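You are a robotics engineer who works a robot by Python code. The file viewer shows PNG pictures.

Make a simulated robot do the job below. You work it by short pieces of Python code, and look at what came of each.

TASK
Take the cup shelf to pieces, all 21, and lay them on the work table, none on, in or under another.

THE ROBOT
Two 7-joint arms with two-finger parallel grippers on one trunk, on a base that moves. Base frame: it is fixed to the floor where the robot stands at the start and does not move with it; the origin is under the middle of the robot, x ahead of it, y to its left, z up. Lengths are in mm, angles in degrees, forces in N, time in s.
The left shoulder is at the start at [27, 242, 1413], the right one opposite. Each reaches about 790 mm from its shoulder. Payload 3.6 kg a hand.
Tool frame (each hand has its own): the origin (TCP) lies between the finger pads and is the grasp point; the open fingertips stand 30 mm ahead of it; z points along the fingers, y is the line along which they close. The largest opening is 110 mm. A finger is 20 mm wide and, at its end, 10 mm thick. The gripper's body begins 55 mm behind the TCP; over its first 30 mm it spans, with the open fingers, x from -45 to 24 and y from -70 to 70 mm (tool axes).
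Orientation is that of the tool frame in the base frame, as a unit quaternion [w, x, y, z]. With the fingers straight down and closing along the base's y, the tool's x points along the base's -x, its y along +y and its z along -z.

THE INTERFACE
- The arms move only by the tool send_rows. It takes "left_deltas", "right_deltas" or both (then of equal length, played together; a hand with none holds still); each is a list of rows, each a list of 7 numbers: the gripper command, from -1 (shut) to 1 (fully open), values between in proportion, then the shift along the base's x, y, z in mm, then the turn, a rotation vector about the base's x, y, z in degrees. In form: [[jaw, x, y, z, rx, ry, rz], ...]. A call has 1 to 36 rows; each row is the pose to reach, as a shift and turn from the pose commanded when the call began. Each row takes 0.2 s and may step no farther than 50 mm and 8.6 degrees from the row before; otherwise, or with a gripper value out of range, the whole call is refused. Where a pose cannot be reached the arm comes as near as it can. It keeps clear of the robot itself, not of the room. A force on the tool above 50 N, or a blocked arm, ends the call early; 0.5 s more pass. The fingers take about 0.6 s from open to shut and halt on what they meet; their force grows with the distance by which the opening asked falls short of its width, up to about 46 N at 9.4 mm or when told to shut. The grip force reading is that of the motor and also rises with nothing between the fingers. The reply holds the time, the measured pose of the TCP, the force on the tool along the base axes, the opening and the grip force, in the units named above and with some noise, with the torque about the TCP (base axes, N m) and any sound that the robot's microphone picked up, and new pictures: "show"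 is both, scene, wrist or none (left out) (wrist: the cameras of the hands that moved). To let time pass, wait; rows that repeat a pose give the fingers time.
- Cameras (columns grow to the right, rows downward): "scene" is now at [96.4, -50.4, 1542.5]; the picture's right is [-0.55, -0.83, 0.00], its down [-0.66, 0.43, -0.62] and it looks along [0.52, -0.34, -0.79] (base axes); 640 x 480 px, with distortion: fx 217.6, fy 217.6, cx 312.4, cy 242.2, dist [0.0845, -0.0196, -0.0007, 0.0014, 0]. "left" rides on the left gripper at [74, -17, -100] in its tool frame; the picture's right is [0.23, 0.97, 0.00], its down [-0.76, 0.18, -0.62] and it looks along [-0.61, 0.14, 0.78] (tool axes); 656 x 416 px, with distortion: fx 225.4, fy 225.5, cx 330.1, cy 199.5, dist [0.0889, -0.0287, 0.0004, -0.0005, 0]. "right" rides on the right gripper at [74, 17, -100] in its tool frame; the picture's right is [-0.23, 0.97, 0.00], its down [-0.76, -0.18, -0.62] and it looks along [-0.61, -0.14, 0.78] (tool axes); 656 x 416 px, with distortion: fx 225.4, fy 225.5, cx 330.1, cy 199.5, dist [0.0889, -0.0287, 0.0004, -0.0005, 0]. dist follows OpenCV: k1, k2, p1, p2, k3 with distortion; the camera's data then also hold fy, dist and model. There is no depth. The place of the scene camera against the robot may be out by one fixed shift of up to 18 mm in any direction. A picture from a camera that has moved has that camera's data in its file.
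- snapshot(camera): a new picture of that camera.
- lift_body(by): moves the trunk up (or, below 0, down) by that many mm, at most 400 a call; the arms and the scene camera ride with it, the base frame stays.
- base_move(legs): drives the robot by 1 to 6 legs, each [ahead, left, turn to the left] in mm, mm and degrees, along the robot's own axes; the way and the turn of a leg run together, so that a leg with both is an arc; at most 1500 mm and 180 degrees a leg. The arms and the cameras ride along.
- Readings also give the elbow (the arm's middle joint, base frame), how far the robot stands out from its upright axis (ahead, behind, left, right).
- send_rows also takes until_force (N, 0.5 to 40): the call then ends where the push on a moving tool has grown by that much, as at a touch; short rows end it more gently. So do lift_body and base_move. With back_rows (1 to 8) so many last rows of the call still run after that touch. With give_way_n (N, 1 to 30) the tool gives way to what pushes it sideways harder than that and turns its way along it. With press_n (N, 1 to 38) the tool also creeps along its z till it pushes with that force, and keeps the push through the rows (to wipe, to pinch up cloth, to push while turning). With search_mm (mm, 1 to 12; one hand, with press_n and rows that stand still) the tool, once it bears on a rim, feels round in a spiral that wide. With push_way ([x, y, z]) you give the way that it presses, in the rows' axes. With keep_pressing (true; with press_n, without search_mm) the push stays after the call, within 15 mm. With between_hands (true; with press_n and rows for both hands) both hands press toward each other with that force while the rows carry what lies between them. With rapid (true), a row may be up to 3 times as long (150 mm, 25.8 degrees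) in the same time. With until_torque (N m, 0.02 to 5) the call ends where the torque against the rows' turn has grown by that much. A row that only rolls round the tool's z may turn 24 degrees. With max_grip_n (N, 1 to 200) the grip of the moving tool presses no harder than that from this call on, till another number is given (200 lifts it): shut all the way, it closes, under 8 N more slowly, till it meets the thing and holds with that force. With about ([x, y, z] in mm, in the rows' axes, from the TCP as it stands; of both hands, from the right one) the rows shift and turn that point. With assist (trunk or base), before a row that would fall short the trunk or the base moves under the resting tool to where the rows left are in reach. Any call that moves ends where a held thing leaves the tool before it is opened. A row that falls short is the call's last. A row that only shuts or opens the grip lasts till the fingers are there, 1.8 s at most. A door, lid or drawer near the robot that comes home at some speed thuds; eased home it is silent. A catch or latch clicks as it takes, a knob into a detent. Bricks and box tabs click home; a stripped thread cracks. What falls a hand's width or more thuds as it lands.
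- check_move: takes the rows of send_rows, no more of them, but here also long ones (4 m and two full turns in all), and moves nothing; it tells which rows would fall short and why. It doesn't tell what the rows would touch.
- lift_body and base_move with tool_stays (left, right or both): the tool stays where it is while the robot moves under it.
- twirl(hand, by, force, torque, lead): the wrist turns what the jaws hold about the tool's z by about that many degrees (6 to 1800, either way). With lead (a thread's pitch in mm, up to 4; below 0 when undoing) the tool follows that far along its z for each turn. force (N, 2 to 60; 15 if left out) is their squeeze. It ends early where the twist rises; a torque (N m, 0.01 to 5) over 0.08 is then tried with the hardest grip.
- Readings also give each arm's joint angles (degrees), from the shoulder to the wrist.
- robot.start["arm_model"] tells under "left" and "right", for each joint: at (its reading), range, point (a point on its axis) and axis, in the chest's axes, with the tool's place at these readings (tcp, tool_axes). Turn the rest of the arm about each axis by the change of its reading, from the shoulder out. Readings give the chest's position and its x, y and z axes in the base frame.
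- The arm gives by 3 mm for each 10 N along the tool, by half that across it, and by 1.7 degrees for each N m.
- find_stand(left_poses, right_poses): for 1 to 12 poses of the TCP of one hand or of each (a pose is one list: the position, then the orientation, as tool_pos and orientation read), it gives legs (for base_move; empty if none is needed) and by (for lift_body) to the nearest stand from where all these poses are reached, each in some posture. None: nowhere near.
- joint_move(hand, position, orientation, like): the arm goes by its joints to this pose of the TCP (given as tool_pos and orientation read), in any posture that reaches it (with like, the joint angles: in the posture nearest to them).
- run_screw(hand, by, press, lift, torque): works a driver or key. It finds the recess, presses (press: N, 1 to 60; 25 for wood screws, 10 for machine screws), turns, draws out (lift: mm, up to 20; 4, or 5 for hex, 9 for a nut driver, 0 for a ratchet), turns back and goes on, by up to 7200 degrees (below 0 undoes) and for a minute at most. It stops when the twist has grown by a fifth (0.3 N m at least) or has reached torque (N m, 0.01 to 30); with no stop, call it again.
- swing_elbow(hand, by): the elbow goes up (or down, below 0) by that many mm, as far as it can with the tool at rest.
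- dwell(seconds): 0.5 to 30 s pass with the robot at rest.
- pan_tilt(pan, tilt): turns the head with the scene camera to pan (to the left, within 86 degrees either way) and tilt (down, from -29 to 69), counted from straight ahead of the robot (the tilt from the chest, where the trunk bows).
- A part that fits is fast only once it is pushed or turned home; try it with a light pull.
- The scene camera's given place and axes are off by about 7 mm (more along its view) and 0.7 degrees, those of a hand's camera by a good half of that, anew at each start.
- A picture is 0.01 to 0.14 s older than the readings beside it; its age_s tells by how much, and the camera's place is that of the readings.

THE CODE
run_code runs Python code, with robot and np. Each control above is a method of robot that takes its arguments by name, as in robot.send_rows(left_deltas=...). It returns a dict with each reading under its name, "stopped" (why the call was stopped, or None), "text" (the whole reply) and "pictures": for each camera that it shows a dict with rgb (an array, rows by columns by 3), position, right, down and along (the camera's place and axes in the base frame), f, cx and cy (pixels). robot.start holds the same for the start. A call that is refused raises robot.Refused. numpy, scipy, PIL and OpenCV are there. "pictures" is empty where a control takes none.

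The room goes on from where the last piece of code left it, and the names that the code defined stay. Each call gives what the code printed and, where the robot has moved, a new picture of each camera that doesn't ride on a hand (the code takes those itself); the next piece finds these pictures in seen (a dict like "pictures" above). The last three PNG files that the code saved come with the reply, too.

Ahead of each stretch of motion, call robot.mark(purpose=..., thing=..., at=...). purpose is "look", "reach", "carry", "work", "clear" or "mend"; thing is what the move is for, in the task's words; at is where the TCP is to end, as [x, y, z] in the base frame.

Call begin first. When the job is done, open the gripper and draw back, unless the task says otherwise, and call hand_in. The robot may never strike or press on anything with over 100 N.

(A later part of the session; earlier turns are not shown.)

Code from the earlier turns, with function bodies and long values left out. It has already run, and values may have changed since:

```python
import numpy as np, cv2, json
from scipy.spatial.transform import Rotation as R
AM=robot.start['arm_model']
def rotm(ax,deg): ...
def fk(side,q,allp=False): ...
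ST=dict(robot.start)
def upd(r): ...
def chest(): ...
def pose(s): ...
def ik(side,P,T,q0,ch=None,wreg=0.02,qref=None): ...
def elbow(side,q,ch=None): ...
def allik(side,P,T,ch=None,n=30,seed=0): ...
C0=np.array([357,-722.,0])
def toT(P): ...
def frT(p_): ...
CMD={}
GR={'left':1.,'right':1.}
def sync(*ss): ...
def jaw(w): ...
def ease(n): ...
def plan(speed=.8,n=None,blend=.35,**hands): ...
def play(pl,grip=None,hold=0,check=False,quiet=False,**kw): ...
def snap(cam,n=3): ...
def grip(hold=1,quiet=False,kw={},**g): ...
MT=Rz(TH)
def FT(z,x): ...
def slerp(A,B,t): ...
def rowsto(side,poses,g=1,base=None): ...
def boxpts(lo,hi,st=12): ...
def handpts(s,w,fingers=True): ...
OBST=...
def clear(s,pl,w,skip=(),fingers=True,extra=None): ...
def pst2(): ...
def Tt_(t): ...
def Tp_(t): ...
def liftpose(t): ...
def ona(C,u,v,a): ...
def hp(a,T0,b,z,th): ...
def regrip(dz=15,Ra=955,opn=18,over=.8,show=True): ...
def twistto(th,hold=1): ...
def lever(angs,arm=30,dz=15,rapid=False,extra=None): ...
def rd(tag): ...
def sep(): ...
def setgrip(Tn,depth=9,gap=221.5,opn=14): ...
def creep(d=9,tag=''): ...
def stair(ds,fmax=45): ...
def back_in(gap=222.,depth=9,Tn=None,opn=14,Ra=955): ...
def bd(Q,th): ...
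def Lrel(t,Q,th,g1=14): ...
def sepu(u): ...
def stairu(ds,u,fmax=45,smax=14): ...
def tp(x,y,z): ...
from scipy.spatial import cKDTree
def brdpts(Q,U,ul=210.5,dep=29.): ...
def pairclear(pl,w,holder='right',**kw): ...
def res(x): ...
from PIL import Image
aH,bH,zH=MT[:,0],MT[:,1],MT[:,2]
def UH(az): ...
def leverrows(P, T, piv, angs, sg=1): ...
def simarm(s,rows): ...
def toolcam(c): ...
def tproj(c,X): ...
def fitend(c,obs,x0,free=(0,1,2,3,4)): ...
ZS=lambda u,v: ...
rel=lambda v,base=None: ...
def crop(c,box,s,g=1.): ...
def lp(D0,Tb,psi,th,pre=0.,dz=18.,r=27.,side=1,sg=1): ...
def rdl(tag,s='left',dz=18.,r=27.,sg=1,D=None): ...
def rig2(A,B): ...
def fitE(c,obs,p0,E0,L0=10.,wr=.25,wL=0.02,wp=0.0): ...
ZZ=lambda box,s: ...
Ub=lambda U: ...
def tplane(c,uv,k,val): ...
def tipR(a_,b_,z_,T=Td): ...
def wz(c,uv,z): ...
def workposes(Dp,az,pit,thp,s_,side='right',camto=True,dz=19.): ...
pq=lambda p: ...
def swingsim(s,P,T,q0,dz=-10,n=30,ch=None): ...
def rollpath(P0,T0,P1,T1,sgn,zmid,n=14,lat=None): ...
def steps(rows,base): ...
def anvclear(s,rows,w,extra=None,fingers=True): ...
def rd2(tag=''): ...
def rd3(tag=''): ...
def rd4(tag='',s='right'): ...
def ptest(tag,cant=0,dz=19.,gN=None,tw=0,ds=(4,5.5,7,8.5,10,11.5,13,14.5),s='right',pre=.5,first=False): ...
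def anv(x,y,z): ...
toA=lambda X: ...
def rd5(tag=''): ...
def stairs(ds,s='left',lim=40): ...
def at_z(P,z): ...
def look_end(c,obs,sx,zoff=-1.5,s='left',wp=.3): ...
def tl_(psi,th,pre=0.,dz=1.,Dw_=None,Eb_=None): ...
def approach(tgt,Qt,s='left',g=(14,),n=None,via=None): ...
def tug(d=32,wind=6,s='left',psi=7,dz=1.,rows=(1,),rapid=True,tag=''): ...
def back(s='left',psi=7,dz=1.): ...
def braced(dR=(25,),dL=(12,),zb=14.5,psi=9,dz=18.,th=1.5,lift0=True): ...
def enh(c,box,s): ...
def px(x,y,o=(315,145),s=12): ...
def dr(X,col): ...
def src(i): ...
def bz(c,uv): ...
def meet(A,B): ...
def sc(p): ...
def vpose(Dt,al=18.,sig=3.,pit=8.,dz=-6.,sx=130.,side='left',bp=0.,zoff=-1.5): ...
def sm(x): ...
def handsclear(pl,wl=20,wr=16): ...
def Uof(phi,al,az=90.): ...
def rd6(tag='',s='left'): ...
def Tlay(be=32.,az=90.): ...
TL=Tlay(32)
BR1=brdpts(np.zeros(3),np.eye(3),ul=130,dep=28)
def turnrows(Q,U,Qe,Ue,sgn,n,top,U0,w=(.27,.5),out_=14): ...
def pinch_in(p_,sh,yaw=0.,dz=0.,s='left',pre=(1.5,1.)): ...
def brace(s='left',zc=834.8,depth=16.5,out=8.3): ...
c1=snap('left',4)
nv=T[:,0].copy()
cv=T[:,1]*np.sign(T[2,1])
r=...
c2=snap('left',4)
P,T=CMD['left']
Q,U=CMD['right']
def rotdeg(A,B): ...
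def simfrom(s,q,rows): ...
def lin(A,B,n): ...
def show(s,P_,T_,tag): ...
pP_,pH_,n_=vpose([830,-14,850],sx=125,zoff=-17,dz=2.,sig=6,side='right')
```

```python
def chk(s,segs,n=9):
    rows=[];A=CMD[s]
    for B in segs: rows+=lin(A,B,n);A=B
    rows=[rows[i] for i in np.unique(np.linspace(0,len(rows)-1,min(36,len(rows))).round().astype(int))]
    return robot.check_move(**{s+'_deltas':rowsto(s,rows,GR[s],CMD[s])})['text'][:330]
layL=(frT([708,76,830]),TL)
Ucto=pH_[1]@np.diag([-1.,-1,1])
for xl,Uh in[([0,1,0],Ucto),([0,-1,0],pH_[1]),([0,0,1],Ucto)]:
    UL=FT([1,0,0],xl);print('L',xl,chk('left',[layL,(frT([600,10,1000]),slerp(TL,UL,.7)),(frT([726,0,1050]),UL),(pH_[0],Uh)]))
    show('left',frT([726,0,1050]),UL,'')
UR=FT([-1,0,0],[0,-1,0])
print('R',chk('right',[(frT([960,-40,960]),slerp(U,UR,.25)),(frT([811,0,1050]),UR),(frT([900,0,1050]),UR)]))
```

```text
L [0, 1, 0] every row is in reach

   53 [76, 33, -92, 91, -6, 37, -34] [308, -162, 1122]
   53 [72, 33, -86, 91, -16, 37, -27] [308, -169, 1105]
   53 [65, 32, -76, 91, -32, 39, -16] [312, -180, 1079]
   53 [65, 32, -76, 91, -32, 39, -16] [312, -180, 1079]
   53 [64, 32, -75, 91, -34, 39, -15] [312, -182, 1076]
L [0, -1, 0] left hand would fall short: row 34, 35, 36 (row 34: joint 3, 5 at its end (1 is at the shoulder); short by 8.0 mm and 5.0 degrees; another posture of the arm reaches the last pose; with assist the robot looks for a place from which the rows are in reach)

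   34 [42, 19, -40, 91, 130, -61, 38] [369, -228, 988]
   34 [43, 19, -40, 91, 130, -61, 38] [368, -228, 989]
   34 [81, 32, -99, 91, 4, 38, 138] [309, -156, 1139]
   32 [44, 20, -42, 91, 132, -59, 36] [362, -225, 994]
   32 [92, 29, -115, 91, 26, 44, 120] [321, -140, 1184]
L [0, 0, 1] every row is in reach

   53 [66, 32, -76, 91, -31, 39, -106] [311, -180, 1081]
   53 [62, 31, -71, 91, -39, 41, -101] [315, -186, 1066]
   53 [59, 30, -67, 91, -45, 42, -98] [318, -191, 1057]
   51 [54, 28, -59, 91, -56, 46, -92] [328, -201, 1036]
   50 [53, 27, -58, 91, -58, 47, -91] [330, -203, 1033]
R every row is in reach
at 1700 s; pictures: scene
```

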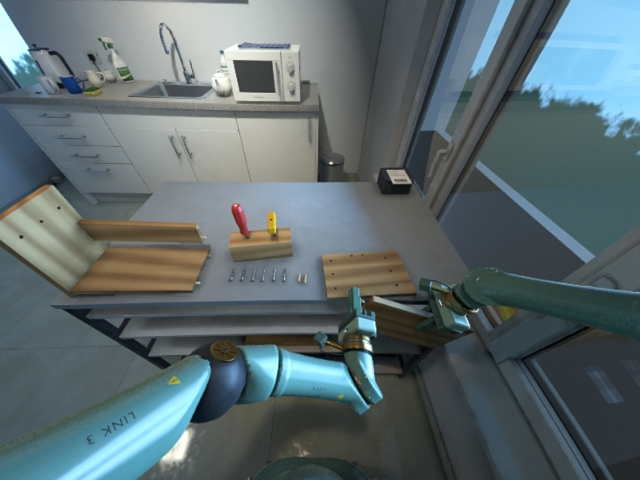

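```python
def planfrom(s,start,wps,**k):
    sv=CMD[s];CMD[s]=start
    try: return plan(**{s:wps},**k)[s]
    finally: CMD[s]=sv
def armpts(s,rows):
    out=[]
    for (q,e,el),(P_,T_) in zip(simarm(s,rows),rows):
        w_=P_-190*T_[:,2];E=frT(el);out.append(np.array([E+(w_-E)*t for t in np.linspace(0,1,12)]))
    return out
def armclear(s,pl,Bh):
    o='left' if s=='right' else 'right'
    return [round(float(cKDTree(Bh@U_.T+Q_).query(A_)[0].min()-55)) for A_,(Q_,U_) in zip(armpts(s,pl[s]),pl[o])]
def layrows(s,spot,start,az=90.,n=13,zl=827.6,first=None,mid=None):
    """carry the pinched dowel to spot, let go and lift; returns rows and jaw values"""
    P_,T_=start;TL_=Tlay(32,az);Pl_=frT([*spot,zl]);h=TL_[:,2]-zH*TL_[2,2];h/=np.linalg.norm(h)
    m=(P_*.25+Pl_*.75);m[2]=880
    rows=planfrom(s,start,[(first,slerp(T_,TL_,.05)),(m if mid is None else mid,slerp(T_,TL_,.8)),(Pl_+zH*16,TL_),(Pl_,TL_)],n=n)
    g=[-1]*len(rows)+[-1,jaw(10),jaw(12),jaw(13),jaw(16),jaw(18)]
    rows=rows+[(Pl_,TL_)]*4+[(Pl_+zH*5,TL_),(Pl_+zH*17-h*5,TL_)]
    return rows,g
P,T=CMD['left'];Q,U=CMD['right']
pL,gL=layrows('left',(708,76),(P,T),n=15,first=P+zH*48+aH*2)
QR=frT([880,0,1050])
pr=plan(right=[(Q+zH*70-bH*10,slerp(U,UR,.03)),(frT([985,-35,975]),slerp(U,UR,.3)),(frT([925,-10,1040]),slerp(U,UR,.8)),(QR,UR)],n=len(pL))['right']
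pl={'left':pL,'right':pr};t=play(pl,check=True);ac=anvclear('right',pr,16,BR1);cl_=clear('right',pr,16,extra=BR1,skip=('SR',));pc=[x[0] for x in pairclear(pl,10,ul=130,dep=28)]
print(steps(pr,(Q,U)),steps(pL,(P,T)),t);print(ac,cl_,pc,armclear('left',pl,BR1),anvclear('left',pL,8),clear('left',pL,12,skip=('SR',)))
for q,e,el in simarm('right',pr)[2::3]: print(q.round(),np.round(e,1),el.round())
print([toT(p).round().tolist() for p,_ in pL[:6]])
```

```text
(34, np.float64(7.2)) (22, np.float64(7.0)) every row is in reach
[13, 16, 19, 22, 27, 16, -4, -4, 4, 22, 41, 62, 85, 109, 135, 159, 171, 171, 172, 173, 173] {'table': (-27, 6)} [26, 26, 26, 19, 2, 3, 2, 1, 12, 20, 13, 29, 44, 60, 70, 73, 72, 71, 71, 66, 55] [131, 128, 121, 107, 88, 70, 52, 36, 23, 12, 9, 24, 39, 54, 65, 67, 65, 63, 61, 56, 46] [-7, 7, 25, 27, 29, 31, 31, 33, 34, 36, 36, 23, 14, 10, 8, 8, 8, 8, 8, 10, 15] {'table': (2, 14), 'dowel1': (6, 14)}
[  74.   61. -103.   91.  111.  -52.  132.] 0.0 [1192. -264. 1145.]
[ 79.  72. -97. 105. 116. -52. 119.] 0.0 [1222. -308. 1178.]
[ 78.  77. -89. 109. 132. -48.  92.] 0.0 [1232. -334. 1189.]
[ 69.  76. -80. 106. 153. -46.  57.] 0.0 [1230. -331. 1175.]
[ 48.  67. -53.  99. 163. -59.  39.] 0.0 [1213. -320. 1124.]
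[ 39.  51. -35.  90. 163. -77.  33.] 0.0 [1166. -294. 1054.]
[ 39.  44. -30.  86. 163. -85.  32.] 0.0 [1140. -280. 1033.]
[[801.0, -11.0, 824.0], [802.0, -11.0, 844.0], [800.0, -8.0, 865.0], [792.0, -0.0, 867.0], [783.0, 8.0, 869.0], [774.0, 16.0, 871.0]]
at 1700 s; pictures: scene
```

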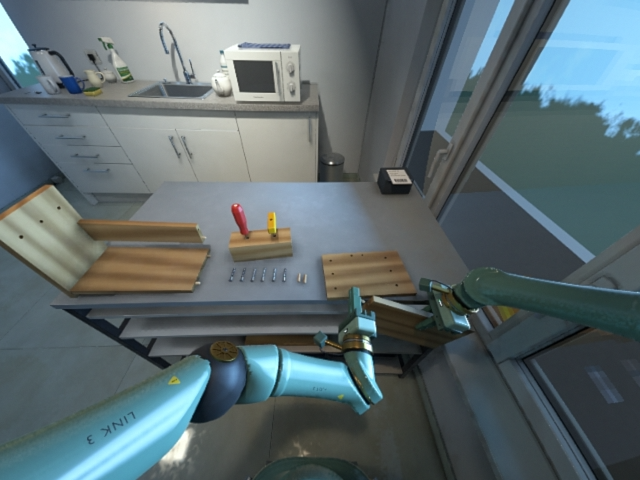

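```python
pL,gL=layrows('left',(708,76),(P,T),n=15,first=P+zH*48+aH*2)
pl={'left':pL};t=play(pl,check=True);pc=[x[0] for x in pairclear({'left':pL,'right':[CMD['right']]*len(pL)},10,ul=130,dep=28)];print(t,pc)
if 'short' not in t and min(pc)>10:
    robot.mark(purpose='carry',thing='dowel',at=frT([708,76,828]).round().tolist())
    r=play({'left':pL[:16]},quiet=True);print(r['stopped'],'short' in r['text']);pst2();cA=snap('left',3)
    if not r['stopped']:
        robot.mark(purpose='clear',thing='dowel',at=pL[-1][0].round().tolist())
        r=play({'left':pL[16:]},grip={'left':gL[16:]},quiet=True);print(r['stopped'],[l for l in r['text'].split('\n') if 'sound' in l or 'thud' in l]);cB=snap('left',3)
        Image.fromarray(np.hstack([crop(c,(250,130,390,250),5,.7) for c in(cA,cB)])).save('a.png')
for x in swingsim('right',*CMD['right'],ST['right_joint angles'],dz=-25,n=10): print(x)
```

```text
every row is in reach [27, 33, 43, 48, 49, 53, 59, 67, 74, 80, 83, 81, 81, 79, 76, 76, 76, 76, 76, 78, 81]
None False
L [705.2  74.6 825.5] cmd [708.   76.  827.6] dR [0.1 0.4 0.9] F [-0.2  0.6  5.9] M [-0.09  0.01 -0.02] w 6.0
R [1005.1  -30.3  763. ] cmd [1006.8  -34.1  765.2] dR [ 0.1 -0.5  0.2] F [ 0.1  0.  -5.3] M [-0.01 -0.18 -0.01] w 15.9
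None []
(array([ 59.,  56., -87.,  83., 106., -58., 132.]), array([1176., -265., 1096.]), np.float64(0.0))
(array([ 48.,  55., -70.,  83., 102., -66., 134.]), array([1173., -282., 1071.]), np.float64(0.0))
(array([ 39.,  52., -55.,  83.,  98., -74., 136.]), array([1164., -297., 1046.]), np.float64(0.0))
(array([ 31.,  47., -42.,  83.,  95., -82., 136.]), array([1151., -310., 1021.]), np.float64(0.0))
(array([ 26.,  42., -29.,  83.,  91., -91., 137.]), array([1131., -321.,  996.]), np.float64(0.0))
(array([  22.,   35.,  -17.,   83.,   87., -101.,  137.]), array([1104., -329.,  971.]), np.float64(0.0))
(array([  20.,   25.,   -4.,   83.,   81., -112.,  135.]), array([1062., -332.,  946.]), np.float64(0.0))
(array([  22.,    6.,   19.,   83.,   67., -130.,  128.]), array([ 974., -315.,  925.]), np.float64(0.2))
(array([  22.,    5.,   19.,   84.,   67., -129.,  128.]), array([ 972., -316.,  925.]), np.float64(1.2))
(array([  22.,    5.,   19.,   84.,   67., -129.,  128.]), array([ 972., -316.,  924.]), np.float64(1.3))
at 1706 s; pictures: scene, a.png
```

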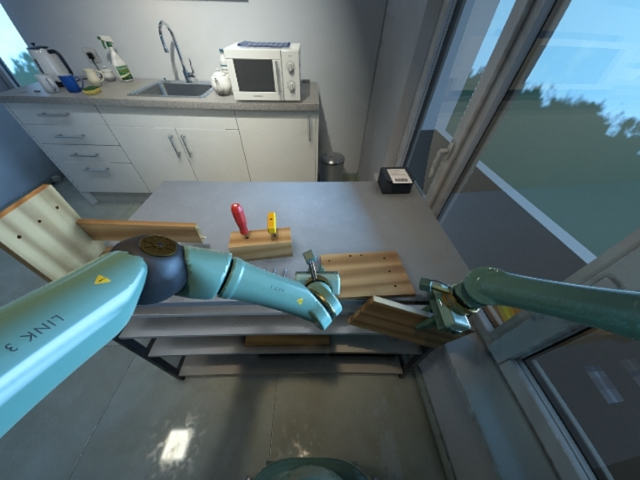

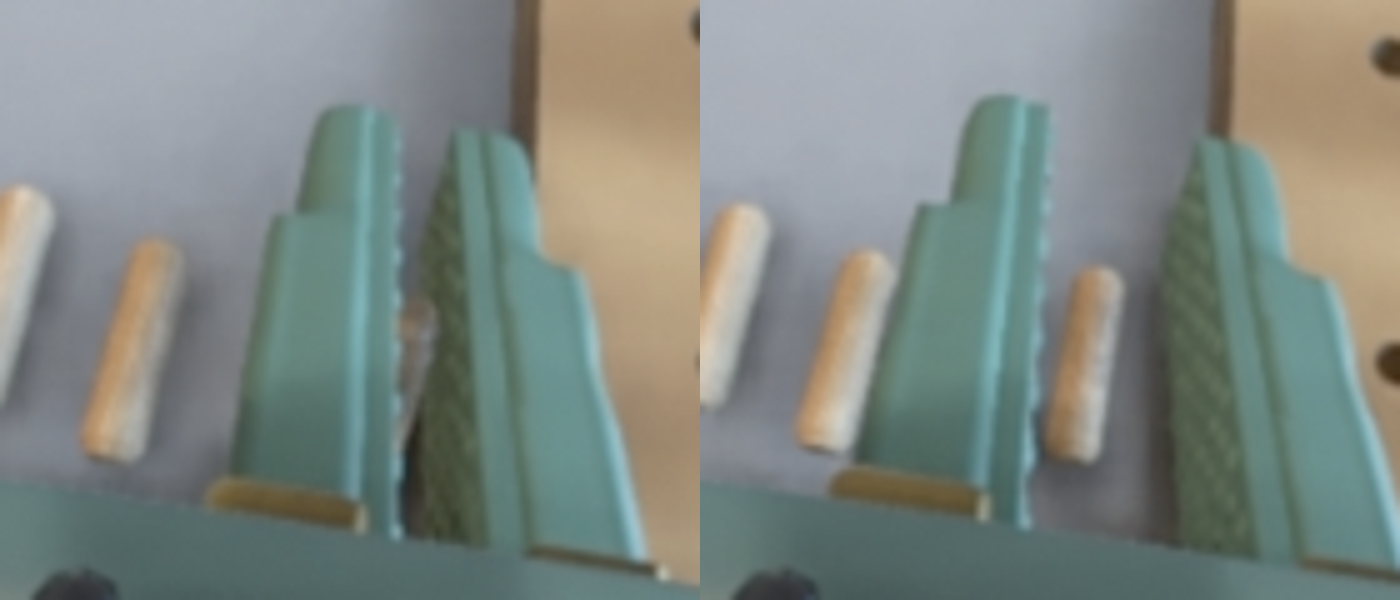

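```python
OBST['dowel1']=([650,52,801],[712,92,809])
robot.mark(purpose='carry',thing='upper board',at=frT([830,0,1050]).round().tolist())
r=upd(robot.swing_elbow(hand='right',by=-165));print(r['stopped'],ST['right_joint angles'],toT(ST['right_elbow']).round(),ST['stands out']);sync();pst2()
P,T=CMD['left'];Q,U=CMD['right']
QR=frT([830,10,1050]);UL=FT([1,0,0],[0,1,0])
# board: last dowel's end is 128 from the right TCP, towards +b; far edge 128-3 beyond
Pg=QR+UR@np.array([+12,0,131-5-45.]);Ppre=Pg-aH*88
n=19
pr=plan(right=[(Q+zH*80-bH*6-aH*10,slerp(U,Uof(90,0,87)@np.diag([-1.,-1,1]),.4)),(frT([955,-25,985]),slerp(U,UR,.14)),(frT([890,5,1045]),slerp(U,UR,.65)),(QR,UR)],n=n)['right']
pL=plan(left=[(frT([670,50,900]),slerp(T,UL,.1)),(frT([590,10,985]),slerp(T,UL,.55)),(frT([600,-2,1045]),slerp(T,UL,.95)),(Ppre,UL)],n=n)['left']
pl={'left':pL,'right':pr};t=play(pl,check=True);ac=anvclear('right',pr,16,BR1);cl_=clear('right',pr,16,extra=BR1,skip=('SR',));pc=[x[0] for x in pairclear(pl,36,ul=130,dep=28)]
print(steps(pr,(Q,U)),steps(pL,(P,T)),t);print(ac,cl_,pc,armclear('left',pl,BR1),clear('left',pL,30,skip=('SR',)),toT(Pg).round())
for q,e,el in simarm('right',pr)[2::3]: print(q.round(),np.round(e,1),el.round())
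for q,e,el in simarm('left',pL)[2::4]: print(q.round(),np.round(e,1),el.round())
```

```text
None [21.1, 29.3, -11.1, 82.5, 83.6, -106.7, 136.2] [1082. -328.  960.] [586.0, 325.0, 306.0, 458.0]
L [707.1  69.5 841.8] cmd [707.1  69.5 841.8] dR [0. 0. 0.] F [-0.   0.8 -0.4] M [ 0.01 -0.01 -0.01] w 18.2
R [1006.   -31.1  762.9] cmd [1006.   -31.1  762.9] dR [0. 0. 0.] F [ 0.1  0.8 -5.7] M [-0.03 -0.22  0.  ] w 15.9
(52, np.float64(9.0)) (29, np.float64(7.3)) every row is in reach
[11, 12, 15, 16, 17, 2, 2, 14, 31, 51, 74, 99, 124, 149, 173, 174, 173, 173, 173] {'table': (-5, 5)} [81, 86, 96, 101, 99, 81, 85, 90, 97, 104, 108, 106, 101, 95, 89, 70, 38, 18, 13] [137, 146, 160, 170, 169, 169, 171, 184, 195, 205, 215, 224, 233, 244, 249, 234, 201, 180, 173] {'dowel1': (13, 0), 'table': (21, 0)} [ 749.   -2. 1050.]
[  24.   34.  -16.   95.   90. -119.  153.] 0.0 [1104. -321.  974.]
[  31.   42.  -13.  110.  112. -122.  161.] 0.0 [1137. -299. 1011.]
[  28.   32.   -1.  112.  113. -117.  138.] 0.0 [1099. -300.  980.]
[  28.   20.    7.  108.  119. -116.  111.] 0.0 [1046. -290.  956.]
[  30.   10.   11.   98.  129. -119.   86.] 0.0 [ 993. -274.  947.]
[  33.    5.   10.   89.  138. -125.   71.] 0.0 [ 966. -258.  951.]
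[  87.   10. -121.   96.   39.  -83.  -35.] 0.0 [ 422. -116. 1148.]
[  97.   36. -120.  114.   26.  -45.  -43.] 0.0 [ 290. -152. 1201.]
[ 103.   50. -125.  112.   18.    4.  -53.] 0.0 [ 229. -199. 1225.]
[  99.   48. -122.   99.   13.   45.  -56.] 0.0 [ 235. -193. 1209.]
[  93.   39. -116.   94.   18.   49.  -57.] 0.0 [ 274. -163. 1187.]
at 1709 s; pictures: scene
```

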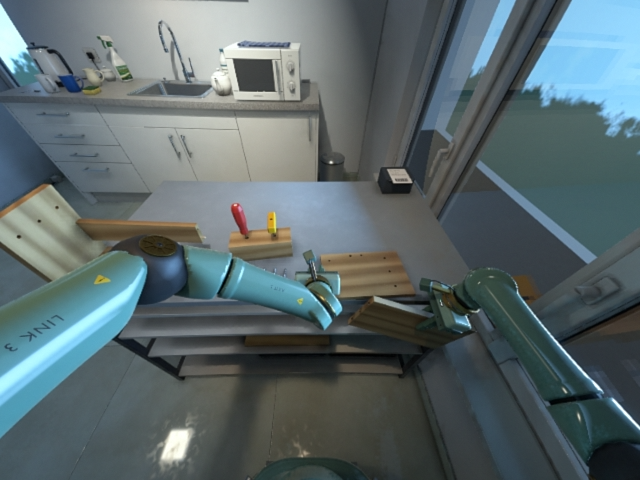

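```python
Pg=QR+UR@np.array([+11,0,86.5]);Ppre=Pg-aH*88
n=22;Ulev=Uof(90,0,87)@np.diag([-1.,-1,1])
pr=plan(right=[(Q+zH*90-bH*6-aH*12,slerp(U,Ulev,.3)),(frT([960,-35,990]),slerp(U,Ulev,.6)),(frT([895,0,1045]),slerp(U,UR,.6)),(QR,UR)],n=n)['right']
pL=plan(left=[(frT([670,50,900]),slerp(T,UL,.1)),(frT([590,15,985]),slerp(T,UL,.55)),(frT([600,-1,1045]),slerp(T,UL,.95)),(Ppre,UL)],n=n)['left']
pl={'left':pL,'right':pr};t=play(pl,check=True);ac=anvclear('right',pr,16,BR1);cl_=clear('right',pr,16,extra=BR1,skip=('SR',));pc=[x[0] for x in pairclear(pl,36,ul=130,dep=28)]
st=steps(pr,(Q,U));print(st,steps(pL,(P,T)),t,ac,cl_,pc)
if 'short' not in t and min(ac)>=9 and cl_['table'][0]>=6 and min(pc)>=10 and st[0]<50 and st[1]<8.6:
    robot.mark(purpose='reach',thing='upper board',at=Pg.round().tolist())
    r=play(pl,grip={'left':jaw(36)},quiet=True);print(r['stopped'],'short' in r['text'],ST['stands out'],ST['right_joint angles'],ST['left_joint angles']);pst2()
    cL=snap('left',4);Image.fromarray(crop(cL,(200,0,480,260),4,.7)).save('a.png')
```

```text
(51, np.float64(9.0)) (27, np.float64(6.3)) every row is in reach [11, 11, 13, 15, 15, 34, 46, 38, 31, 30, 40, 53, 70, 89, 111, 133, 156, 176, 174, 173, 173, 173] {'table': (3, 0)} [80, 83, 87, 94, 96, 102, 102, 100, 94, 92, 93, 98, 103, 105, 103, 99, 93, 85, 61, 36, 21, 17]
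at 1709 s; pictures: scene
```

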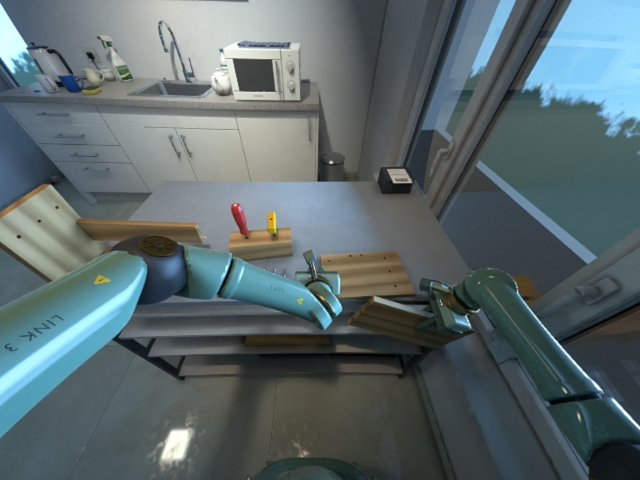

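```python
n=24
pr=plan(right=[(Q+zH*90-bH*6-aH*12,slerp(U,Ulev,.3)),(frT([960,-35,990]),slerp(U,Ulev,.6)),(frT([895,0,1045]),slerp(U,UR,.6)),(QR,UR)],n=n)['right']
pL=plan(left=[(frT([670,50,900]),slerp(T,UL,.1)),(frT([590,15,985]),slerp(T,UL,.55)),(frT([600,-1,1045]),slerp(T,UL,.95)),(Ppre,UL)],n=n)['left']
pl={'left':pL,'right':pr};t=play(pl,check=True);cl_=clear('right',pr[1:],16,extra=BR1,skip=('SR',));st=steps(pr,(Q,U));print(st,t,cl_)
if 'short' not in t and cl_['table'][0]>=6 and st[0]<50 and st[1]<8.6:
    robot.mark(purpose='reach',thing='upper board',at=Pg.round().tolist())
    r=play(pl,grip={'left':jaw(36)},quiet=True);print(r['stopped'],'short' in r['text'],ST['stands out'],ST['right_joint angles'],ST['left_joint angles']);pst2()
    cL=snap('left',4);Image.fromarray(crop(cL,(200,0,480,260),4,.7)).save('a.png')
```

```text
(48, np.float64(8.2)) every row is in reach {'table': (5, 0)}
at 1709 s; pictures: scene
```

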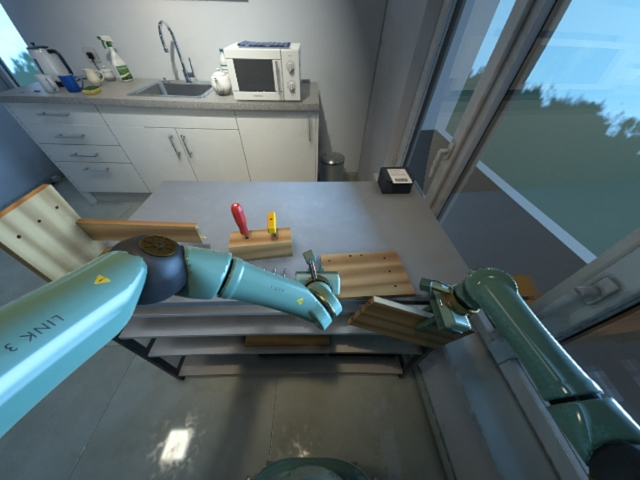

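```python
cr_=[clear('right',[x],16,extra=BR1,skip=('SR',)).get('table',(40,))[0] for x in [CMD['right']]+pr];print(cr_)
if min(cr_[3:])>=7 and min(cr_)>=cr_[0]:
    robot.mark(purpose='reach',thing='upper board',at=Pg.round().tolist())
    r=play(pl,grip={'left':jaw(36)},quiet=True);print(r['stopped'],'short' in r['text'],ST['stands out'],ST['right_joint angles'],ST['left_joint angles']);pst2()
    cL=snap('left',4);Image.fromarray(crop(cL,(200,0,480,260),4,.7)).save('a.png')
```

```text
[2, 3, 5, 7, 11, 13, 26, 40, 40, 39, 40, 40, 40, 40, 40, 40, 40, 40, 40, 40, 40, 40, 40, 40, 40]
None False [586.0, 325.0, 497.0, 494.0] [39.0, 36.9, -29.1, 89.1, 153.9, -80.2, 35.8] [94.1, 39.6, -117.0, 93.8, 17.3, 50.3, -57.3]
L [ 656.     1.3 1050.5] cmd [ 655.5   -1.  1050. ] dR [-0.1  0.2 -0.2] F [ 0.3  0.6 -0.2] M [-0.03  0.01 -0.04] w 35.3
R [ 830.7    8.7 1051.1] cmd [ 830.   10. 1050.] dR [ 0.   0.  -0.1] F [ 0.1  0.  -6.6] M [ 0.05 -0.33  0.01] w 15.9
at 1715 s; pictures: scene, a.png
```

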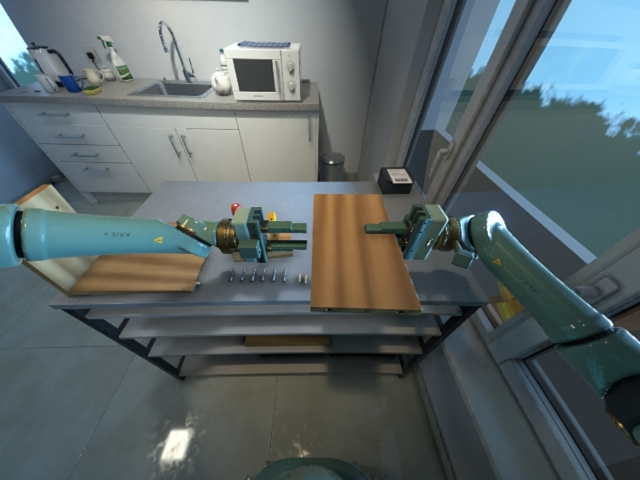

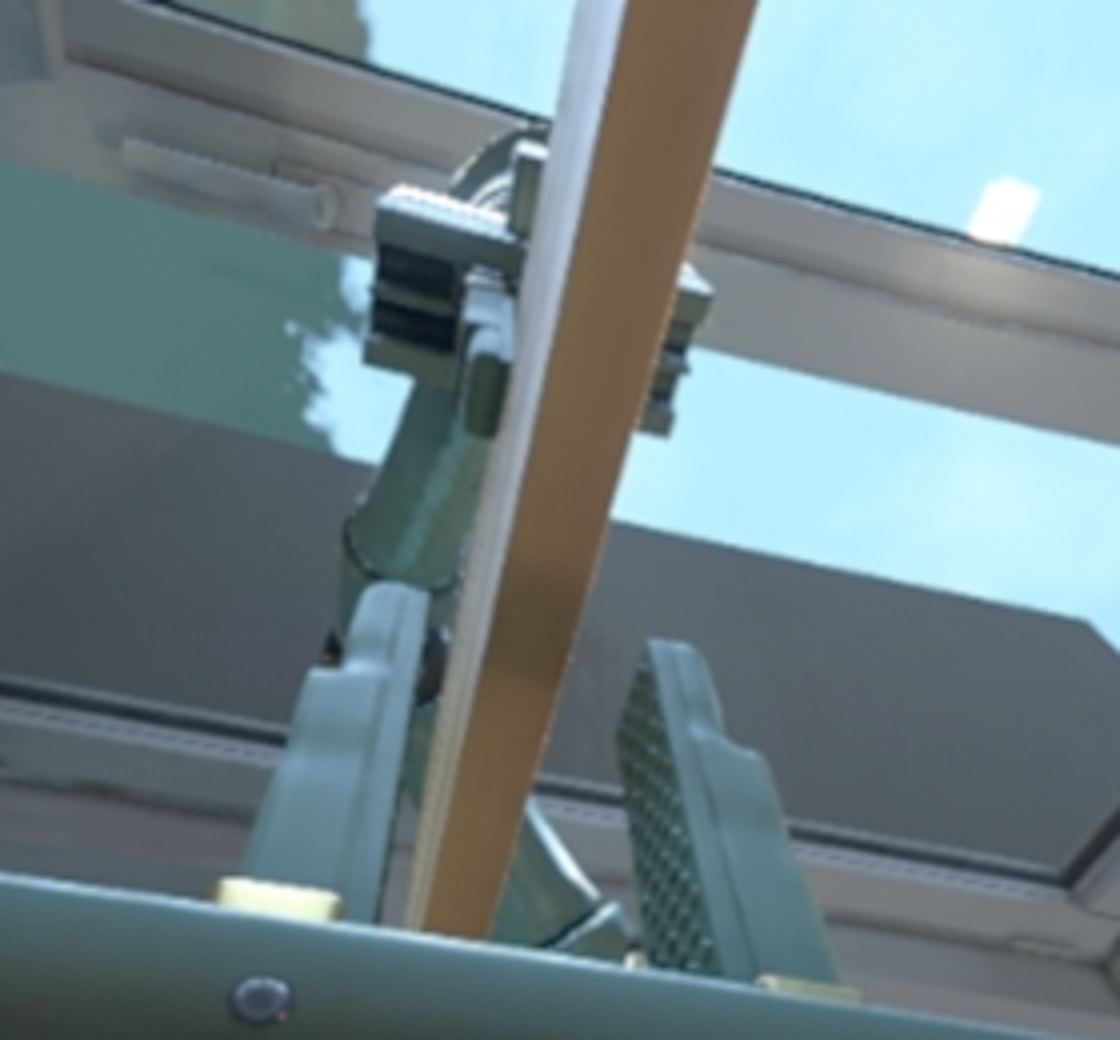

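```python
Z4=ZZ((200,0),4)
def edgefit(c,A,B,z0=43.,th=16.):
    """two lines of the board's near edge face: distance and y offset in the tool frame"""
    for z in(z0-4,z0,z0+4):
        a=np.array([tplane(c,q,2,z) for q in A]);b=np.array([tplane(c,q,2,z) for q in B])
        print(z,'x',a[:,0].round(),'y',a[:,1].round(1),b[:,1].round(1),'th',(b[:,1]-a[:,1]).round(1),'mid',((a[:,1]+b[:,1])/2).round(1))
    a=np.array([tplane(c,q,2,z0) for q in A]);b=np.array([tplane(c,q,2,z0) for q in B])
    return np.polyval(np.polyfit(a[:,0],a[:,1],1),0)/2+np.polyval(np.polyfit(b[:,0],b[:,1],1),0)/2
ym=edgefit(cL,[Z4(625,0),Z4(512,520),Z4(425,930)],[Z4(758,0),Z4(607,520),Z4(490,935)]);print(ym)
Pm,Tm=pose('left');Qm,Um=pose('right');k_=Tm.T@(Qm+Um@np.array([11,0,131.5])-Pm);print(k_.round(1))
P,T=CMD['left'];y_=(ym+k_[1])/2;Pg=P+T@np.array([k_[0],y_,k_[2]+44])
rows=plan(left=[(P+T@np.array([k_[0]*.5,y_,25]),T),(Pg,T)],n=6)['left']
r=play({'left':rows},grip={'left':[jaw(36)]*4+[jaw(32),jaw(26)]},quiet=True);print(r['stopped']);pst2()
if not r['stopped']: r=grip(left=-1,quiet=True);pst2()
cL=snap('left',4);Image.fromarray(crop(cL,(200,0,480,260),4,.7)).save('a.png')
```

```text
39.0 x [ 84.  22. -77.] y [-5.6 -5.6 -4.6] [ 9.2  9.3 10.2] th [14.8 14.9 14.8] mid [1.8 1.8 2.8]
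43.0 x [ 84.  20. -81.] y [-5.3 -5.3 -4.3] [ 9.9 10.  11. ] th [15.3 15.3 15.3] mid [2.3 2.4 3.3]
47.0 x [ 84.  19. -86.] y [-5.  -5.  -3.9] [10.7 10.8 11.7] th [15.7 15.7 15.7] mid [2.8 2.9 3.9]
2.7355761044666664
[-3.1  0.8 43.2]
None
L [ 741.1   -2.9 1052.9] cmd [ 742.7   -4.1 1051.7] dR [-0.1 -0.  -0. ] F [-0.1 -0.   0.2] M [ 0.03 -0.01 -0.01] w 26.3
R [ 830.6    9.  1050.9] cmd [ 830.   10. 1050.] dR [-0.1  0.  -0.2] F [-0.3  0.6 -5.5] M [ 0.07 -0.29  0.01] w 15.9
L [ 741.5   -2.7 1052. ] cmd [ 742.7   -4.1 1051.7] dR [-0.2  0.1 -0. ] F [0.4 0.2 0.5] M [0.04 0.01 0.  ] w 16.0
R [ 830.7    9.  1051. ] cmd [ 830.   10. 1050.] dR [-0.1  0.  -0.2] F [ 0.5 -0.5 -4.6] M [ 0.09 -0.3   0.01] w 15.9
at 1717 s; pictures: scene, a.png
```

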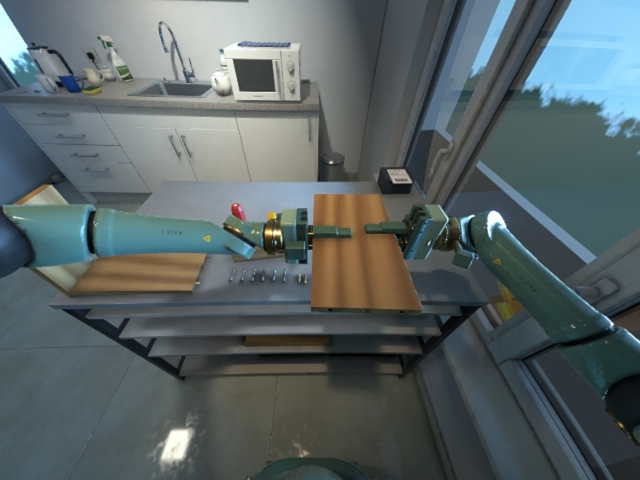

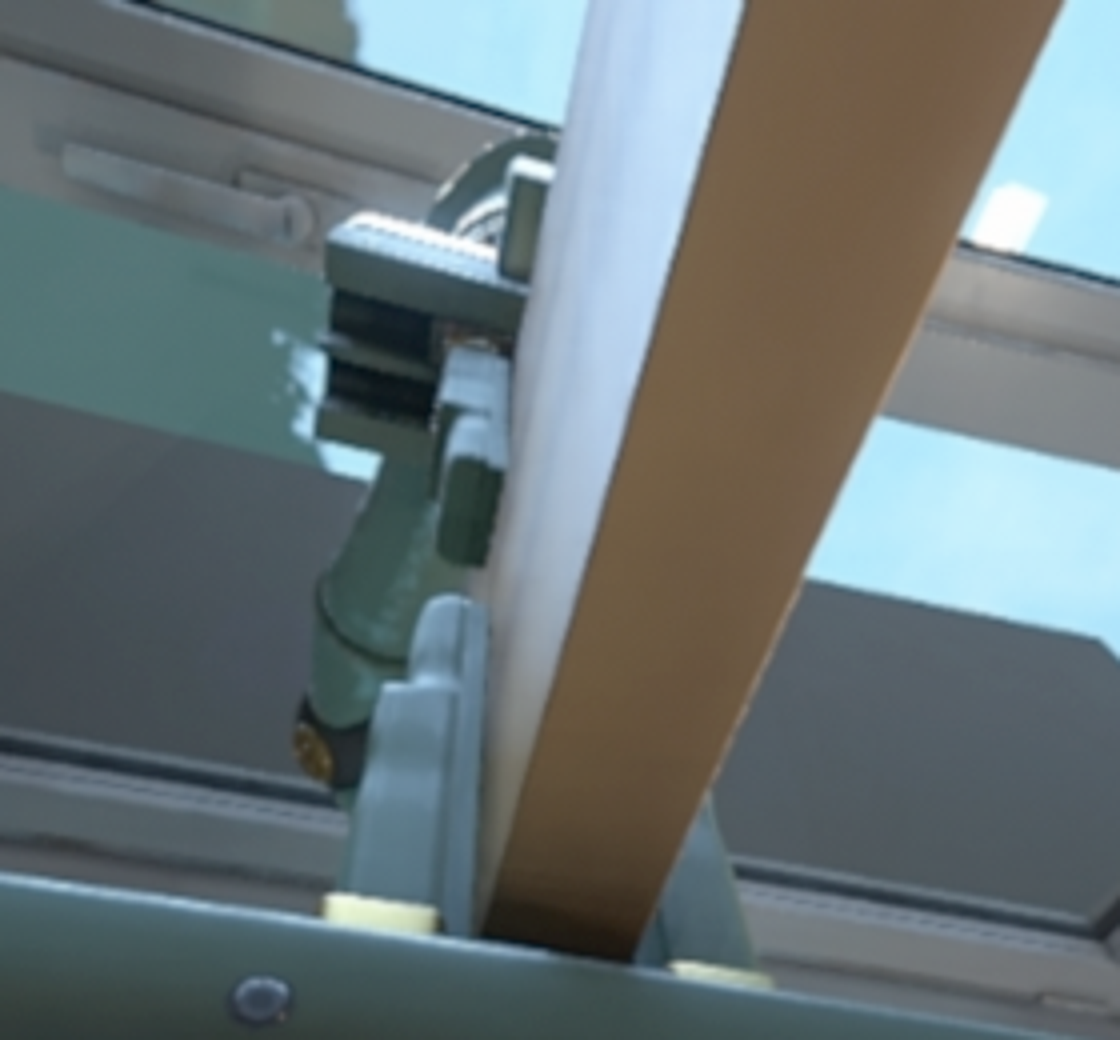

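```python
for q,y in[((745,0),-8),((600,520),-8),((485,932),-8),((1063,0),8),((826,520),8),((637,960),8)]: print(tplane(cL,Z4(*q),1,y).round(1),end=' ')
Pm,Tm=pose('left');Qm,Um=pose('right');print('\nfoot in left frame',(Tm.T@(Qm+Um@np.array([-128.,0,100.5])-Pm)).round(1))
cS=snap('scene',5);Image.fromarray(crop(cS,(260,170,460,330),6,.8)).save('a.png')
def fkw(s,q):
    c,A=chest();p_,t_=fk(s,q);return c+A@p_,A@t_
def jpath(s,q0,q1,n,A=None,B=None,prof=None):
    """joint-interpolated tool poses, ends matched to the poses A and B"""
    F0=fkw(s,q0);F1=fkw(s,q1);out=[]
    for t in (ease(n)[0] if prof is None else prof):
        p_,t_=fkw(s,q0+(q1-q0)*t)
        dA=R.from_matrix(A[1]@F0[1].T).as_rotvec();dB=R.from_matrix(B[1]@F1[1].T).as_rotvec()
        out.append((p_+(A[0]-F0[0])*(1-t)+(B[0]-F1[0])*t,R.from_rotvec(dA*(1-t)+dB*t).as_matrix()@t_))
    return out
SXL=139.;ZOL=-15.
pP,pH,nv=vpose([850,-17,850],sx=SXL,zoff=ZOL,dz=2.,sig=7,side='right');pH=(pH[0],pH[1]@np.diag([-1.,-1,1]));Pp=pP[0]+nv*17
P,T=CMD['left'];Q,U=CMD['right']
Qo=Q+aH*80;q0,_=ik('right',Qo,U,np.array(ST['right_joint angles']))
Pw=Pp+nv*55-bH*25+zH*10;q1,e=ik('right',Pw,pP[1],np.array([8,25,-45,104,-55,-45,-10.]));print(q0.round(),q1.round(),e)
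jr=jpath('right',q0,q1,16,(Qo,U),(Pw,pP[1]))
print(steps(jr,(Qo,U)),[toT(p).round().astype(int).tolist() for p,_ in jr[1::2]],[(t_[:,2]@MT).round(1).tolist() for _,t_ in jr[1::2]])
print([toT(elbow('right',q0+(q1-q0)*t)).round().tolist() for t in(0,.25,.5,.75,1)])
```

```text
[ 82.   -8.  -46.6] [ 58.2  -8.  -47.6] [ 21.2  -8.  -49.1] [ 85.4   8.  -41.6] [ 59.3   8.  -42. ] [ 15.3   8.  -44.3] 
foot in left frame [140.   -0.5 -10.9]
[ 37.  41. -22.  81. 163. -96.  39.] [ -2.  41. -35. 116. -48. -44.  -5.] 0.004155224341656564
(56, np.float64(15.9)) [[904, 9, 1010], [910, 2, 906], [943, -3, 823], [981, -2, 787], [999, 2, 793], [984, -3, 829], [945, -23, 871], [928, -34, 886]] [[-1.0, 0.0, -0.2], [-0.8, 0.1, -0.5], [-0.5, 0.3, -0.8], [-0.2, 0.5, -0.9], [0.0, 0.7, -0.7], [0.1, 0.9, -0.5], [-0.0, 1.0, -0.2], [-0.1, 1.0, -0.1]]
[[1129.0, -277.0, 1022.0], [1128.0, -313.0, 999.0], [1127.0, -353.0, 983.0], [1126.0, -395.0, 973.0], [1126.0, -438.0, 971.0]]
at 1717 s; pictures: a.png
```

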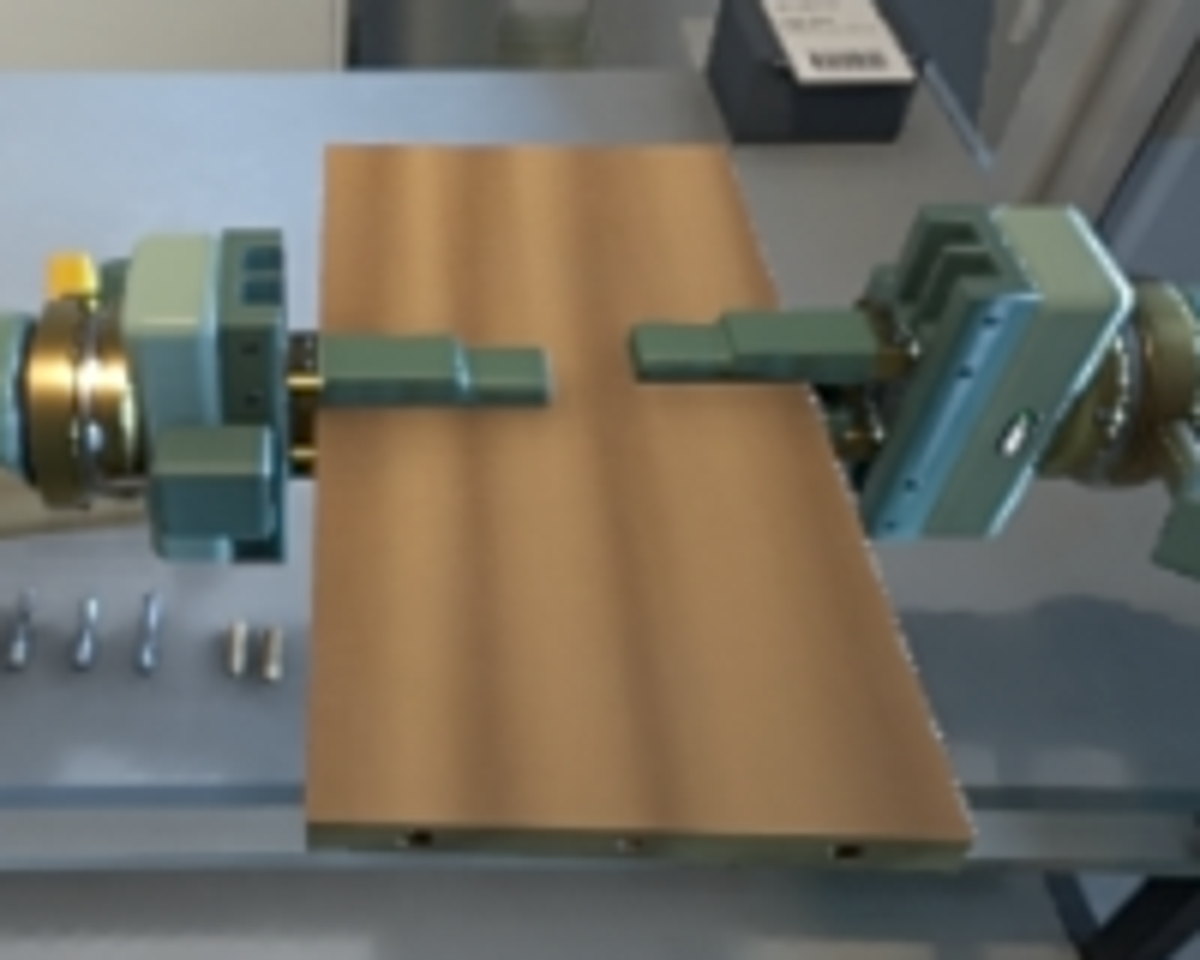

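```python
SXL=140.;ZOL=-12.5
pP,pH,nv=vpose([850,-17,850],sx=SXL,zoff=ZOL,dz=2.,sig=7,side='right');pH=(pH[0],pH[1]@np.diag([-1.,-1,1]));Pp=pP[0]+nv*17
BL1=brdpts(np.zeros(3),np.eye(3),ul=158,dep=44)
def hullpts(ul,dep,w=159,dz=(28,130)):
    B=boxpts([-ul,-8,-dep],[298-ul,8,w-dep],12);D=np.array([[x,0,z-dep] for x in(-ul-11,-ul-5,298-ul+5,298-ul+11) for z in dz]);return np.concatenate([B,D])
BL1=hullpts(158,43)
def hb(s,pl,Bh,w):
    o='left' if s=='right' else 'right';H=handpts(s,w)
    return [round(float(cKDTree(Bh@U_.T+Q_).query(H@T_.T+P_)[0].min())) for (P_,T_),(Q_,U_) in zip(pl[s],pl[o])]
Pw=frT([935,-30,1010]);q1,e=ik('right',Pw,pP[1],np.array([8,25,-45,104,-55,-45,-10.]))
n=15;jr=jpath('right',q0,q1,n,(Qo,U),(Pw,pP[1]),prof=[sm((i+1)/n*.94+.06)*1 for i in range(n)])
out=[(Q,U),(Q+aH*4,U),(Q+aH*24,U),(Q+aH*54,U),(Qo,U)]
dn_=planfrom('right',(Pw,pP[1]),[(Pp+nv*60-bH*12+zH*12,pP[1]),(Pp,pP[1])],n=10)
# let the descent begin while the last of the turn runs
pr=out+jr[:-3]+[(p+(d[0]-Pw),t_) for (p,t_),d in zip(jr[-3:],dn_[:3])]+dn_[3:]
Ulev=pH[1]@rotm([0,1,0],0);Ulev=Uof(90,0,97)
pL=plan(left=[(frT([735,-20,1045]),slerp(T,Ulev,.45)),(frT([725,-45,985]),Ulev),(pH[0]+zH*70-bH*16,slerp(Ulev,pH[1],.85)),pH],n=len(pr)-5)['left'];pL=[(P,T)]*4+pL+pL[-1:]
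pl={'left':pL,'right':pr};t=play(pl,check=True)
print(len(pr),steps(pr,(Q,U)),steps(pL,(P,T)),t)
print('anv',anvclear('left',pL,16,BL1),anvclear('right',pr,24));print(clear('left',pL,16,extra=BL1,skip=('SR',)),clear('right',pr,24,skip=('SR',)))
print(hb('right',pl,BL1,24),handsclear(pl,16,24))
for q,e,el in simarm('right',pr)[2::4]: print(q.round(),np.round(e,1),el.round())
for q,e,el in simarm('left',pL)[6::5]: print(q.round(),np.round(e,1),el.round())
```

```text
27 (37, np.float64(18.3)) (48, np.float64(8.5)) every row is in reach
anv [182, 182, 182, 182, 183, 185, 189, 194, 196, 185, 174, 162, 149, 136, 122, 109, 96, 84, 72, 53, 31, 27, 24, 17, 15, 14, 14] [173, 173, 173, 173, 173, 155, 135, 111, 73, 42, 22, 17, 23, 33, 58, 89, 119, 137, 136, 119, 96, 73, 51, 36, 25, 17, 14]
{'table': (6, 25)} {'table': (29, 26)}
[3, 3, 3, 4, 22, 14, 24, 48, 60, 68, 84, 91, 88, 65, 49, 57, 53, 55, 48, 42, 45, 51, 54, 44, 28, 16, 11] [27, 31, 51, 81, 107, 100, 99, 113, 144, 155, 170, 181, 184, 180, 174, 164, 157, 143, 123, 112, 110, 114, 114, 104, 89, 78, 74]
[ 39.  39. -28.  86. 158. -84.  35.] 0.0 [1118. -268. 1018.]
[ 35.  42. -23.  86. 147. -93.  33.] 0.0 [1134. -288. 1019.]
[ 24.  45. -25. 104.  91. -83.  16.] 0.0 [1144. -330. 1006.]
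[ 13.  49. -29. 124.  26. -69.  -6.] 0.0 [1160. -377. 1008.]
[  6.  53. -36. 133. -19. -59. -13.] 0.0 [1170. -401. 1015.]
[  4.  45. -40. 117. -43. -49.  -3.] 0.0 [1140. -413.  983.]
[  7.  34. -46. 108. -50. -50.  -2.] 0.0 [1091. -403.  948.]
[  96.   26. -117.   90.   19.   42.  -55.] 0.0 [ 335. -130. 1200.]
[ 117.   12. -134.   84.   -4.   53.  -51.] 0.0 [ 404. -123. 1304.]
[ 130.   -7. -145.   85.  -21.   52.  -51.] 0.0 [ 506. -150. 1365.]
[ 116.  -10. -146.   92.  -58.   25.  -21.] 0.0 [ 519. -126. 1297.]
[  99.   -6. -146.   79.  -68.   21.  -20.] 0.0 [ 501. -112. 1204.]
at 1717 s; pictures: scene
```

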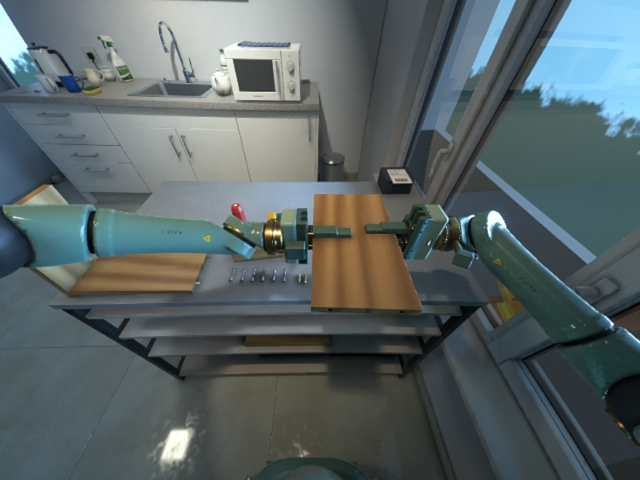

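```python
for sg_ in(7,10,13):
    pP2,pH2,n2=vpose([850,-12,834],sx=SXL,zoff=ZOL,dz=2.,sig=sg_,side='right');Uh=pH2[1]@np.diag([-1.,-1,1])
    for d in(0,30):
        rr=[(pH2[0]-n2*d,Uh)]
        H_=handpts('left',16,False);X=((H_@Uh.T+rr[0][0])-C0)@MT;Xb=((BL1@Uh.T+rr[0][0])-C0)@MT
        print(sg_,d,'all',clear('left',rr,16,skip=('SR',)),'body',clear('left',rr,16,fingers=False,skip=('SR',)),'board max b',Xb[Xb[:,2]>780,1].max().round(),Xb[:,1].max().round(),'anv',anvclear('left',rr,16,BL1))
```

```text
7 0 all {'table': (4, 0), 'dowel1': (29, 0)} body {'table': (20, 0), 'dowel1': (29, 0)} board max b -2.0 1.0 anv [9]
7 30 all {'table': (8, 0), 'dowel1': (29, 0), 'screws': (31, 0)} body {'table': (13, 0), 'dowel1': (29, 0), 'screws': (31, 0)} board max b -6.0 -3.0 anv [11]
10 0 all {'table': (11, 0), 'dowel1': (37, 0)} body {'table': (22, 0), 'dowel1': (37, 0)} board max b -1.0 3.0 anv [9]
10 30 all {'table': (13, 0), 'screws': (36, 0), 'dowel1': (37, 0)} body {'table': (13, 0), 'screws': (36, 0), 'dowel1': (37, 0)} board max b -7.0 -2.0 anv [13]
13 0 all {'table': (17, 0)} body {'table': (22, 0)} board max b -1.0 5.0 anv [8]
13 30 all {'table': (13, 0)} body {'table': (13, 0)} board max b -8.0 -2.0 anv [14]
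at 1717 s; pictures: none, as the robot has not moved
```

```python
pP,pH,nv=vpose([850,-15,850],sx=SXL,zoff=ZOL,dz=-1.,sig=10,side='right');pH=(pH[0],pH[1]@np.diag([-1.,-1,1]));Pp=pP[0]+nv*17
q1,e=ik('right',Pw,pP[1],np.array([8,25,-45,104,-55,-45,-10.]))
n=15;prof=[sm((i+1)/n*.94+.06) for i in range(n)];jr=jpath('right',q0,q1,n,(Qo,U),(Pw,pP[1]),prof=prof);jr=[(p+zH*45*np.sin(np.pi*t)+bH*15*np.sin(np.pi*t),t_) for (p,t_),t in zip(jr,prof)]
dn_=planfrom('right',(Pw,pP[1]),[(Pp+nv*62-bH*12+zH*12,pP[1]),(Pp,pP[1])],n=11)
pr=out+jr[:-3]+[(p+(d[0]-Pw),t_) for (p,t_),d in zip(jr[-3:],dn_[:3])]+dn_[3:]
Ulev=Uof(90,0,100)
pL=plan(left=[(frT([735,-20,1040]),slerp(T,Ulev,.45)),(frT([725,-45,975]),Ulev),(pH[0]+zH*70-bH*14,slerp(Ulev,pH[1],.85)),pH],n=len(pr)-5)['left'];pL=[(P,T)]*4+pL+pL[-1:]
pl={'left':pL,'right':pr};t=play(pl,check=True);a1=anvclear('left',pL,16,BL1);a2=anvclear('right',pr,20);h1=hb('right',pl,BL1,22);c1_=clear('left',pL,16,extra=BL1,skip=('SR',))
print(len(pr),steps(pr,(Q,U)),steps(pL,(P,T)),t,min(a1),min(a2),h1,c1_)
if 'short' not in t and min(a1)>=8 and min(a2)>=8 and min(h1[4:])>=8 and c1_['table'][0]>=8:
    robot.mark(purpose='reach',thing='dowel in the upper board',at=Pp.round().tolist())
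    r=play(pl,grip={'right':[jaw(24),jaw(30),jaw(32),jaw(32),jaw(32),jaw(30),jaw(26),jaw(22),jaw(20)]},rapid=True,quiet=True);print(r['stopped'],'short' in r['text'],ST['stands out'],ST['right_joint angles'],ST['left_joint angles']);pst2()
    cR=snap('right',6);Image.fromarray(crop(cR,(280,140,480,250),7,.55)).save('a.png')
    Pm,Tm=cR['tool'];Qm,Um=pose('left');pk=Tm.T@(Qm+Um@np.array([SXL,0,ZOL])-Pm);E0=Tm.T@Um;print(pk.round(1))
    for x in([0,0,0],[11,0,0],[0,0,51]): print(x,((tproj(cR,np.array([pk+E0@np.array(x,float)]))[0]+.5-[280,140])*7).round())
```

```text
28 (30, np.float64(18.4)) (44, np.float64(7.9)) every row is in reach 11 15 [2, 2, 2, 3, 21, 14, 16, 35, 55, 57, 65, 72, 71, 63, 63, 61, 57, 55, 56, 46, 45, 47, 52, 51, 40, 25, 15, 11] {'table': (2, 26)}
at 1717 s; pictures: scene
```

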